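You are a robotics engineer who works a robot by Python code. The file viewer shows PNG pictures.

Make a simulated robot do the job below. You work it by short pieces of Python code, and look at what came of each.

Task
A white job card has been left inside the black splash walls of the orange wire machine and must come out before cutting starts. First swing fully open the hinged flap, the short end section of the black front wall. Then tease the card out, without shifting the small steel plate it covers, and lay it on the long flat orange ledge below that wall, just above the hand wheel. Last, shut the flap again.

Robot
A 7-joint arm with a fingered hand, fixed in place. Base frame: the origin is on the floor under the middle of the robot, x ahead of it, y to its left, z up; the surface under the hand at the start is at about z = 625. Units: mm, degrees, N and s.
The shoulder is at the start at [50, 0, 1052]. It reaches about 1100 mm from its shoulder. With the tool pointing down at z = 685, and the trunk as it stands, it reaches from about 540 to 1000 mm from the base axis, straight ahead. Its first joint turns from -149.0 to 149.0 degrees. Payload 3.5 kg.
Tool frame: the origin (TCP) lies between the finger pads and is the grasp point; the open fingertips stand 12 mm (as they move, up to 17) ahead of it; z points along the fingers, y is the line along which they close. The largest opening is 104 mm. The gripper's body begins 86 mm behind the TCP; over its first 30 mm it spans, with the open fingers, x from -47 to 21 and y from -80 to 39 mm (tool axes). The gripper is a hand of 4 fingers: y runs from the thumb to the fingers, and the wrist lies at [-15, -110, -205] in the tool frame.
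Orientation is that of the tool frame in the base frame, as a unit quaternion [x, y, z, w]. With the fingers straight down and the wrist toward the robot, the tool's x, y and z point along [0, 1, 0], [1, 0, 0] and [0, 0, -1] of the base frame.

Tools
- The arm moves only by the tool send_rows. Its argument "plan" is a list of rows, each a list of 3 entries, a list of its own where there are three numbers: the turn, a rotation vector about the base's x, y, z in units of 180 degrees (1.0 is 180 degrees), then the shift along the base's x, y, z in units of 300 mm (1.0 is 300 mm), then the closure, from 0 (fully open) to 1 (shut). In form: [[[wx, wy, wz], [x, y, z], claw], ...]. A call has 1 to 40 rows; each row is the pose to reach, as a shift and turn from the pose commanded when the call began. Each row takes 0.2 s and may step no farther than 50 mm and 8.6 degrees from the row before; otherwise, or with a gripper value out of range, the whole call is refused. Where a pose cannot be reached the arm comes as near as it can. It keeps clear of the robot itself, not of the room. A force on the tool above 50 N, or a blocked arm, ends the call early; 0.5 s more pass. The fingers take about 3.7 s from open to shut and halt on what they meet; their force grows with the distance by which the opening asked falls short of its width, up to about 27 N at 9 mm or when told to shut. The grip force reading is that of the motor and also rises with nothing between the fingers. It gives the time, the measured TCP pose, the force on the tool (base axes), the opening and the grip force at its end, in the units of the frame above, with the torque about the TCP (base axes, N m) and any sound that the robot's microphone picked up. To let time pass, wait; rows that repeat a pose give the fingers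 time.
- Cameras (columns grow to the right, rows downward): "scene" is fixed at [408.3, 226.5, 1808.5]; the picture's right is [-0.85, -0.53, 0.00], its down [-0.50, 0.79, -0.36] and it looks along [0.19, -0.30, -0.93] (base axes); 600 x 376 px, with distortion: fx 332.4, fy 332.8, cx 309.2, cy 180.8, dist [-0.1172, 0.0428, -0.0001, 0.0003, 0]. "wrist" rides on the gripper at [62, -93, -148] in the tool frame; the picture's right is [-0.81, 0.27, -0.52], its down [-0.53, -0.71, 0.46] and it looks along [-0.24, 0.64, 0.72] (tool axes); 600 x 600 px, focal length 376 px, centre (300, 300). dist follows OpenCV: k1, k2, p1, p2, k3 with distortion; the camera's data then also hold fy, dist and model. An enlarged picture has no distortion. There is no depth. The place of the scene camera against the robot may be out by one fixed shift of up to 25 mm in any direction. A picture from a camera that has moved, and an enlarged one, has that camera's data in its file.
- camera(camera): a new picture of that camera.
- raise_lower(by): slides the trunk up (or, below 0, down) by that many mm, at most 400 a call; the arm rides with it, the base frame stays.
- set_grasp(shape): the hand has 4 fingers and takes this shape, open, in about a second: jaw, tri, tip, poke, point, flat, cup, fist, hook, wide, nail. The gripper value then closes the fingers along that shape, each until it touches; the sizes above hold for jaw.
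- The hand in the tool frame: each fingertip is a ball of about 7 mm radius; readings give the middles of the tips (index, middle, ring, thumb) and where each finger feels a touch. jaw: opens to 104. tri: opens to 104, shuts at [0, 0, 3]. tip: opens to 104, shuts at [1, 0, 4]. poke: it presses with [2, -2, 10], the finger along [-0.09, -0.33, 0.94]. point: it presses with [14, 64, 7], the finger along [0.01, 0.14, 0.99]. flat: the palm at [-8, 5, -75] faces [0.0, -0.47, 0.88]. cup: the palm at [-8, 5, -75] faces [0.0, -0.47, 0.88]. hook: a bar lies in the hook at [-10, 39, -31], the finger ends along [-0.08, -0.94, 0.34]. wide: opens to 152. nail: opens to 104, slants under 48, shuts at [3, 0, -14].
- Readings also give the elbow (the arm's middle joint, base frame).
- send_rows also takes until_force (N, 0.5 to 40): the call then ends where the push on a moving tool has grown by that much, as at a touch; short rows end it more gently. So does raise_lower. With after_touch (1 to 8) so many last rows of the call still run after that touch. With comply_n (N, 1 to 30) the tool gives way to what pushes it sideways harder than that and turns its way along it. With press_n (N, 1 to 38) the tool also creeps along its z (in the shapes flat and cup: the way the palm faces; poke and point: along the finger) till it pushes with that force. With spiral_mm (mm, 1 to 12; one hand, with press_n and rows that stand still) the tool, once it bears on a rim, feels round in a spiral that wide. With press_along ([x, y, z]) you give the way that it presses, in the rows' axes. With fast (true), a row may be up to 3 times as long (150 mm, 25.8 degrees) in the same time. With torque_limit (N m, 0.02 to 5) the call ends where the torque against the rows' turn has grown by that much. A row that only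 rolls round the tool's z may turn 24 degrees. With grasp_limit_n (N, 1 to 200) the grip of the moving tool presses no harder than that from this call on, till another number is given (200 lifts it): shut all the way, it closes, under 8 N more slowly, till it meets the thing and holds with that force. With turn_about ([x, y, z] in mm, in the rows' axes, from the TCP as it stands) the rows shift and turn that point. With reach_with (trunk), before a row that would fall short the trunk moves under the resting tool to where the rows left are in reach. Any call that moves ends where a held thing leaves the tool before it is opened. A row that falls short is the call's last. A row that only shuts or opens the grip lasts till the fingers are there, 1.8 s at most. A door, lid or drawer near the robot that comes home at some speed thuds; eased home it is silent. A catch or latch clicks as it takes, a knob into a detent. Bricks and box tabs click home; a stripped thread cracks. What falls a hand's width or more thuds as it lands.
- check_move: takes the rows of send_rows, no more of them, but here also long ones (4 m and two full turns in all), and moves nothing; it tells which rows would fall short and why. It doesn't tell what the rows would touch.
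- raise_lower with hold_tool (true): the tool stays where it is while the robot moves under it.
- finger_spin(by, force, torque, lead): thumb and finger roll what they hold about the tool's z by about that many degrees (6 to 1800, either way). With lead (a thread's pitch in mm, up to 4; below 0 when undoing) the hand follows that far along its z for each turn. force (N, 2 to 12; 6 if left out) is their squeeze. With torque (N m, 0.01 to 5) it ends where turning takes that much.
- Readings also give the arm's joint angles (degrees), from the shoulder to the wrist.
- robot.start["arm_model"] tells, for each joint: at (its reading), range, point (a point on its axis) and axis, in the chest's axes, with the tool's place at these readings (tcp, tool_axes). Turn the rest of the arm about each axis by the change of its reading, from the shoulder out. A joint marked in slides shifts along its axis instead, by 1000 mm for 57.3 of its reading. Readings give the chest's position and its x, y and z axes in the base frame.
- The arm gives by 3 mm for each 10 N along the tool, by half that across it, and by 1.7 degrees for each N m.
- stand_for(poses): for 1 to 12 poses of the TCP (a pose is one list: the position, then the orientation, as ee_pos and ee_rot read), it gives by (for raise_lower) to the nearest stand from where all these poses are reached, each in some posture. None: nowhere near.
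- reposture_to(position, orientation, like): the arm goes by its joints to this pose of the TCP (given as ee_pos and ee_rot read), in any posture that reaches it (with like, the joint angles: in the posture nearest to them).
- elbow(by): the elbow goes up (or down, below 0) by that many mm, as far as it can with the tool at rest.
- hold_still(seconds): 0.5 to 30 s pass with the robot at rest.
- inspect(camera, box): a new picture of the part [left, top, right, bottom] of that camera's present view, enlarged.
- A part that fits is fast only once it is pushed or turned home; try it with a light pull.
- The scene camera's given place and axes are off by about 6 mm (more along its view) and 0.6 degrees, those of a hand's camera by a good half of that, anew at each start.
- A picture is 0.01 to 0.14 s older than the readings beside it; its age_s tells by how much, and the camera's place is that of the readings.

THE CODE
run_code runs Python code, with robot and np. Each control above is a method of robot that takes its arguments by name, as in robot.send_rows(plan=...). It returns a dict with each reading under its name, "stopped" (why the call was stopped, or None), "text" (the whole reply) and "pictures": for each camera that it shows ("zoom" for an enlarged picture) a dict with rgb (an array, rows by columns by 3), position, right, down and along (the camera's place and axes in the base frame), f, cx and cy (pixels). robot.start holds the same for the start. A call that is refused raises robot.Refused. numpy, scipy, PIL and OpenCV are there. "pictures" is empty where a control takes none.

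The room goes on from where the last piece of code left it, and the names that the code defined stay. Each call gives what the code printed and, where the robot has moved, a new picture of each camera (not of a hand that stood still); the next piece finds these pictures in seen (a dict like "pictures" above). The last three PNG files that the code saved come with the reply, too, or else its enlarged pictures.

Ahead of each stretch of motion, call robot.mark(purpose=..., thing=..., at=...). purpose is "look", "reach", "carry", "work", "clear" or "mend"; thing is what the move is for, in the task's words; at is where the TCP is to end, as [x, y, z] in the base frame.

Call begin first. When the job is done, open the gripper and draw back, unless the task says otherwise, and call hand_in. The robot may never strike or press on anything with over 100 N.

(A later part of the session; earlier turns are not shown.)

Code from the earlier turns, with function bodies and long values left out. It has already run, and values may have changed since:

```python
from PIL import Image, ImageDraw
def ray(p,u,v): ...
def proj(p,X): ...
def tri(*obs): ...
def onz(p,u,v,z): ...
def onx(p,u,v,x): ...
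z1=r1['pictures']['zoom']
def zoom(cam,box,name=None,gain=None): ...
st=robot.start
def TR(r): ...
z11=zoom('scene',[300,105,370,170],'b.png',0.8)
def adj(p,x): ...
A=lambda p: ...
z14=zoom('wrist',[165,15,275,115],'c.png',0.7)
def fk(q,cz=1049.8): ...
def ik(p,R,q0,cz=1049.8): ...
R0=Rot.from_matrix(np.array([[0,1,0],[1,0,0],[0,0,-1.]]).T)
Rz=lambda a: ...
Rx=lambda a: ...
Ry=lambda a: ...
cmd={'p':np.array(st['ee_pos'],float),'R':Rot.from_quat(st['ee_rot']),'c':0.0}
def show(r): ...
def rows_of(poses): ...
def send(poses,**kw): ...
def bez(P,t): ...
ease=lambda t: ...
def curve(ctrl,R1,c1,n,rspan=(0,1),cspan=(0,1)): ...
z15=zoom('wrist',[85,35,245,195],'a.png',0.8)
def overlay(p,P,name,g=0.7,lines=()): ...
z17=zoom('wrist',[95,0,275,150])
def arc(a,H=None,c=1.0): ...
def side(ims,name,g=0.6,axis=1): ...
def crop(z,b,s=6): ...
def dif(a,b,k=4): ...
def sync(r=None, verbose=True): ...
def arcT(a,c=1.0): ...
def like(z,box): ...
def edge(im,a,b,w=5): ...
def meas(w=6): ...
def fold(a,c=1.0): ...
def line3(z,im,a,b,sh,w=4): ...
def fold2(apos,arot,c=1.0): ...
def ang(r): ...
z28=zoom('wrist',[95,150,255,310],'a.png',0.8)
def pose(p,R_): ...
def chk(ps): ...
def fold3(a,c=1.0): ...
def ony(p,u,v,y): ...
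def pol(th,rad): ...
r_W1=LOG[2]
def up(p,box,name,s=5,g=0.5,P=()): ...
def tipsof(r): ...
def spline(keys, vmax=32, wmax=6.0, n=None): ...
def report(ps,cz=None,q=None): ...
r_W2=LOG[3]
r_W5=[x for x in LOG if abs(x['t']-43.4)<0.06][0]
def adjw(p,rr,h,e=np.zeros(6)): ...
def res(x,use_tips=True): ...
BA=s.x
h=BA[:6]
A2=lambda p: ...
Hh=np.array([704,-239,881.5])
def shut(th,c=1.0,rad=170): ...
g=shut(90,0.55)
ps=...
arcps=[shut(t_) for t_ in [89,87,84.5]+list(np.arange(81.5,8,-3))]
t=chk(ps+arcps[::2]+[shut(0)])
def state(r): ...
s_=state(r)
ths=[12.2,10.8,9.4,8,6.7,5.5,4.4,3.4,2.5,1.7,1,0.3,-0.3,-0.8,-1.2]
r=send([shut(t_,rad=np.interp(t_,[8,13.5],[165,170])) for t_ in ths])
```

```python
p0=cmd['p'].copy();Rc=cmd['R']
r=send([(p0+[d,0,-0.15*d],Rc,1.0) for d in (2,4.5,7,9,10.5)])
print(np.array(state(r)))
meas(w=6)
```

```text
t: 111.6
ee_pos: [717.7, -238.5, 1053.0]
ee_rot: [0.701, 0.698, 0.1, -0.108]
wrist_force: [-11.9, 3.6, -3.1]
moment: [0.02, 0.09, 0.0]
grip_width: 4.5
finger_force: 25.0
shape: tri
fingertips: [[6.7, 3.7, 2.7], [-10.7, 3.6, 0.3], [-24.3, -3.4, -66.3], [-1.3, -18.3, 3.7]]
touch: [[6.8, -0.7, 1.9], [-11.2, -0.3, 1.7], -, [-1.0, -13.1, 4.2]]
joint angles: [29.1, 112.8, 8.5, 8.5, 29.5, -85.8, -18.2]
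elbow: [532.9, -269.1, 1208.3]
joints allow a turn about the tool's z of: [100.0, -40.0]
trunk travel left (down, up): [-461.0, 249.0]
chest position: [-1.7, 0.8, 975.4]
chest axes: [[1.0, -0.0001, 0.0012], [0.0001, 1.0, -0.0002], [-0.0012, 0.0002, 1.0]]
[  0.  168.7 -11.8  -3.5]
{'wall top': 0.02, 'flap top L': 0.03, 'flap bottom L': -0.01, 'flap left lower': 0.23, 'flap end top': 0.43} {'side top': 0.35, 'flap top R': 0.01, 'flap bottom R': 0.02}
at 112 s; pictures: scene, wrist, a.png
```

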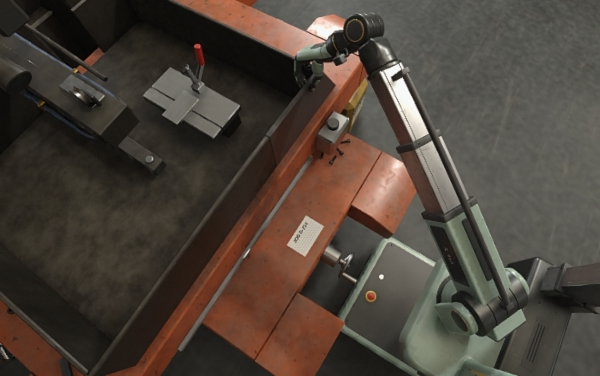

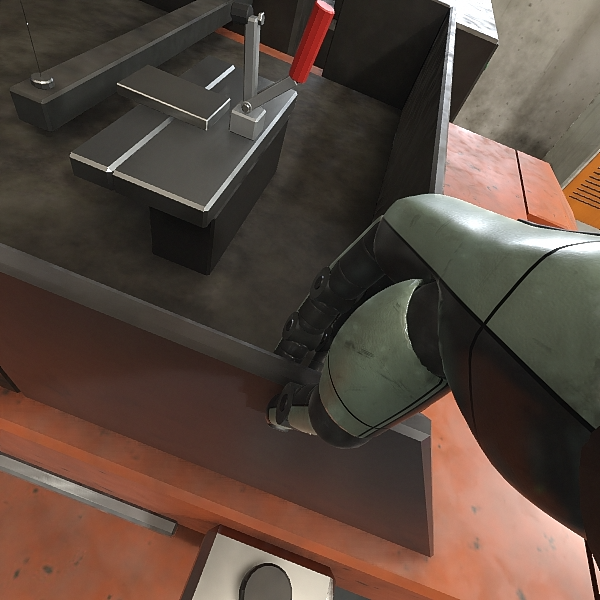

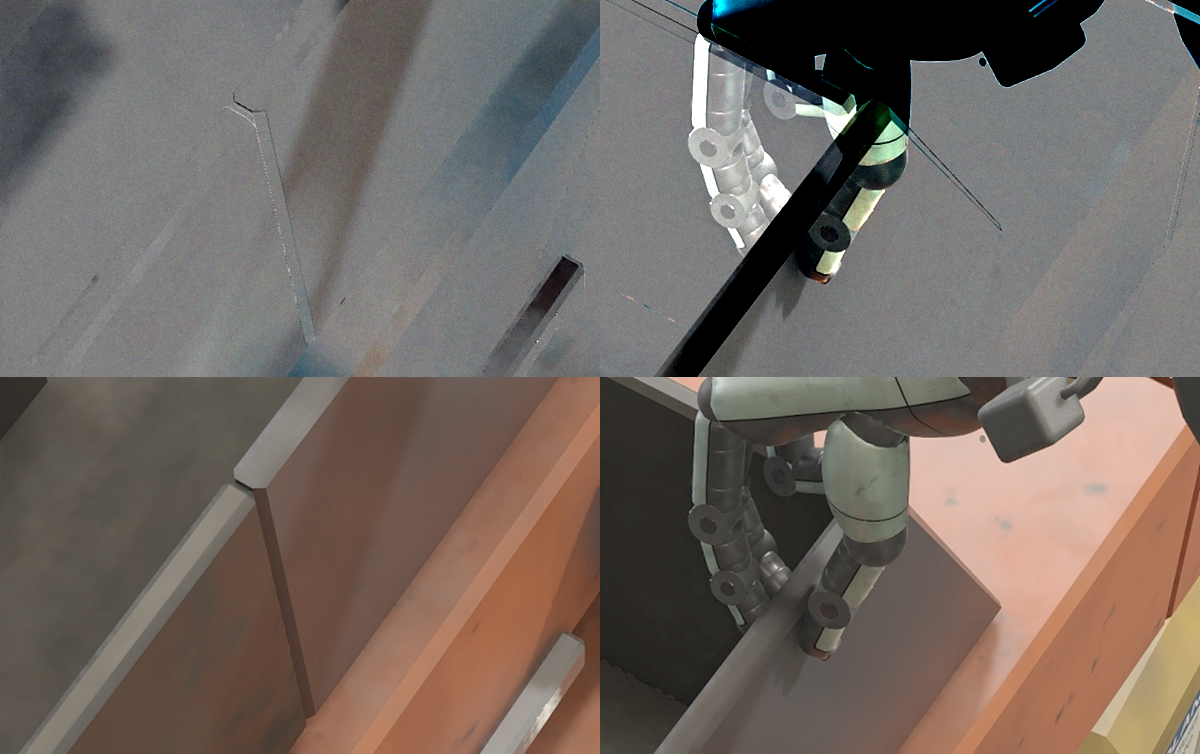

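```python
p0=cmd['p'].copy();Rc=cmd['R']
sv=dict(cmd);cmd['c']=0.42
ps=curve([p0+[-3,0,60],p0+[-5,0,95],p0+[-60,0,100],[590,-242,1155]],Rx(8)*R0,0.0,11,rspan=(0.3,1),cspan=(0,0.9))
cmd.update(sv)
ps=[(p0,Rc,0.42)]+ps
t=chk(ps);print(t)
for p,R_,c in ps: print(p,round(c,2))
if t.startswith('every'):
    robot.mark(purpose='clear',thing='hinged flap',at=[590,-242,1155])
    r=send(ps)
    meas(w=6)
    z1d=zoom('scene',[130,30,260,160]);z12d=zoom('scene',[180,130,440,376]);z11d=zoom('scene',[300,105,370,170])
    Image.fromarray(np.concatenate([np.concatenate([z1d['rgb'],dif(z1,z1d)],1),np.concatenate([z12d['rgb'],dif(z11,z11d)],1)],0)).save('b.png')
    # plate's foot corner, before against now
    pc=tri((adjw(z14,st,h,BA[12:18]),393,463),(adjw(z15,r_W1,h,BA[18:24]),408,432),(adjw(z17,r_W2,h,BA[24:30]),384,368),(adjw(z28,r_W5,h,BA[30:36]),333,352));print(pc)
    wn=robot.camera(camera='wrist')['pictures']['wrist'];u,v=proj(adjw(wn,r,h),pc[0])
    zz=zoom('wrist',[int(u-90),max(0,int(v-90)),int(u+50),max(0,int(v-90))+140])
    overlay(adjw(zz,r,h),[pc[0]],'c.png')
```

```text
every row is in reach
[ 723.1 -239.9 1047.8] 0.42
[ 722.9 -239.9 1051.9] 0.38
[ 722.2 -239.9 1063.7] 0.34
[ 720.5 -239.9 1082.3] 0.29
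[ 715.1 -240.  1105.7] 0.25
[ 699.8 -240.  1128. ] 0.21
[ 674.8 -240.3 1141.5] 0.17
[ 648.2 -240.7 1148. ] 0.12
[ 624.4 -241.1 1151.4] 0.08
[ 605.8 -241.6 1153.4] 0.04
[ 594.  -241.9 1154.6] 0.0
[ 590. -242. 1155.] 0.0
t: 117.4
ee_pos: [590.1, -241.4, 1153.0]
ee_rot: [0.705, 0.705, 0.049, -0.048]
wrist_force: [-0.2, 1.1, -0.1]
moment: [0.0, -0.03, 0.01]
grip_width: 102.8
finger_force: 0.0
shape: tri
fingertips: [[8.2, 57.6, 3.3], [-8.4, 58.8, 3.6], [-25.3, -7.4, -56.6], [0.1, -58.9, 2.6]]
joint angles: [33.5, 126.3, 6.9, 6.9, 25.2, -96.5, -21.2]
elbow: [413.3, -241.3, 1296.2]
joints allow a turn about the tool's z of: [90.0, -30.0]
trunk travel left (down, up): [-461.0, 249.0]
chest position: [0.3, -0.1, 975.6]
chest axes: [[1.0, 0.0, 0.0005], [0.0, 1.0, 0.0], [-0.0005, 0.0, 1.0]]
{'wall top': 0.03, 'flap top L': 0.02, 'flap bottom L': 0.02, 'flap left lower': 0.24, 'flap end top': 0.46} {'side top': 0.36, 'flap top R': 0.0, 'flap bottom R': -0.01}
(array([980.1, -73. , 987.8]), [0.0, 0.0, 0.2, 0.2])
at 117 s; pictures: scene, wrist, a.png, b.png, c.png
```

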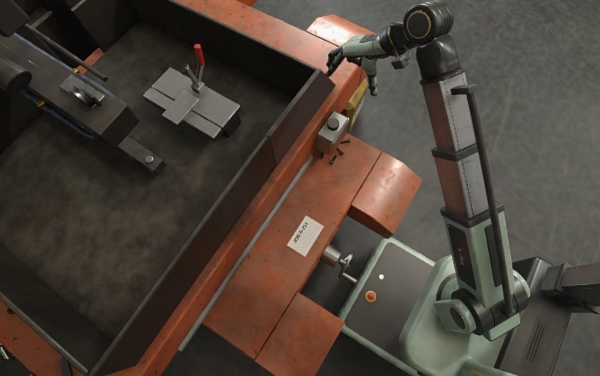

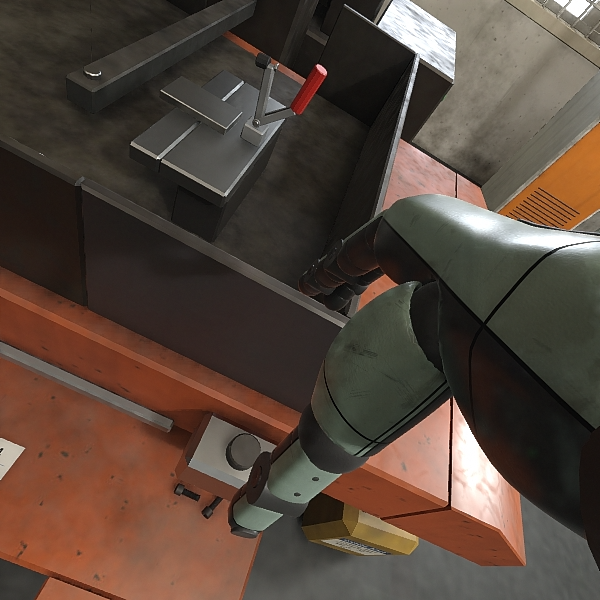

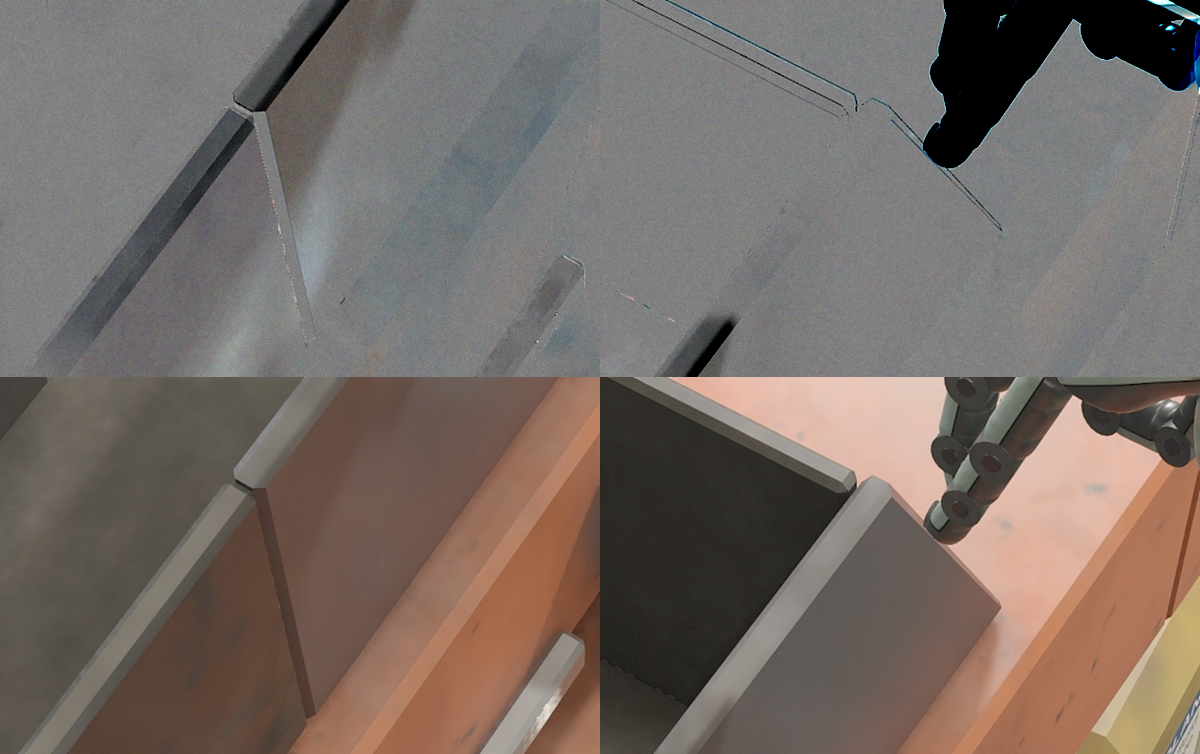

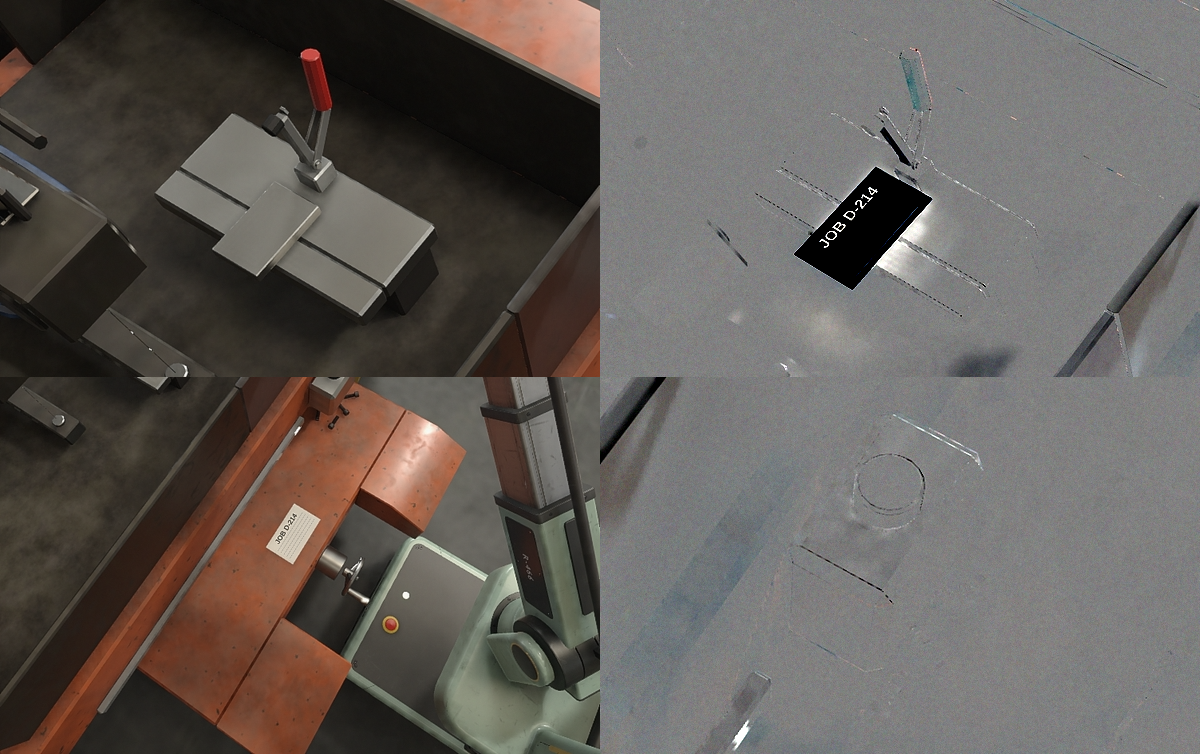

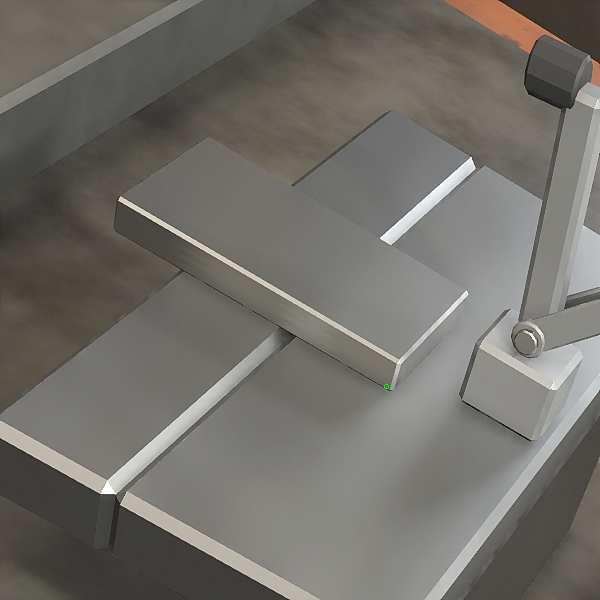

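Request:
hand_in()

```text
Handed in.
```

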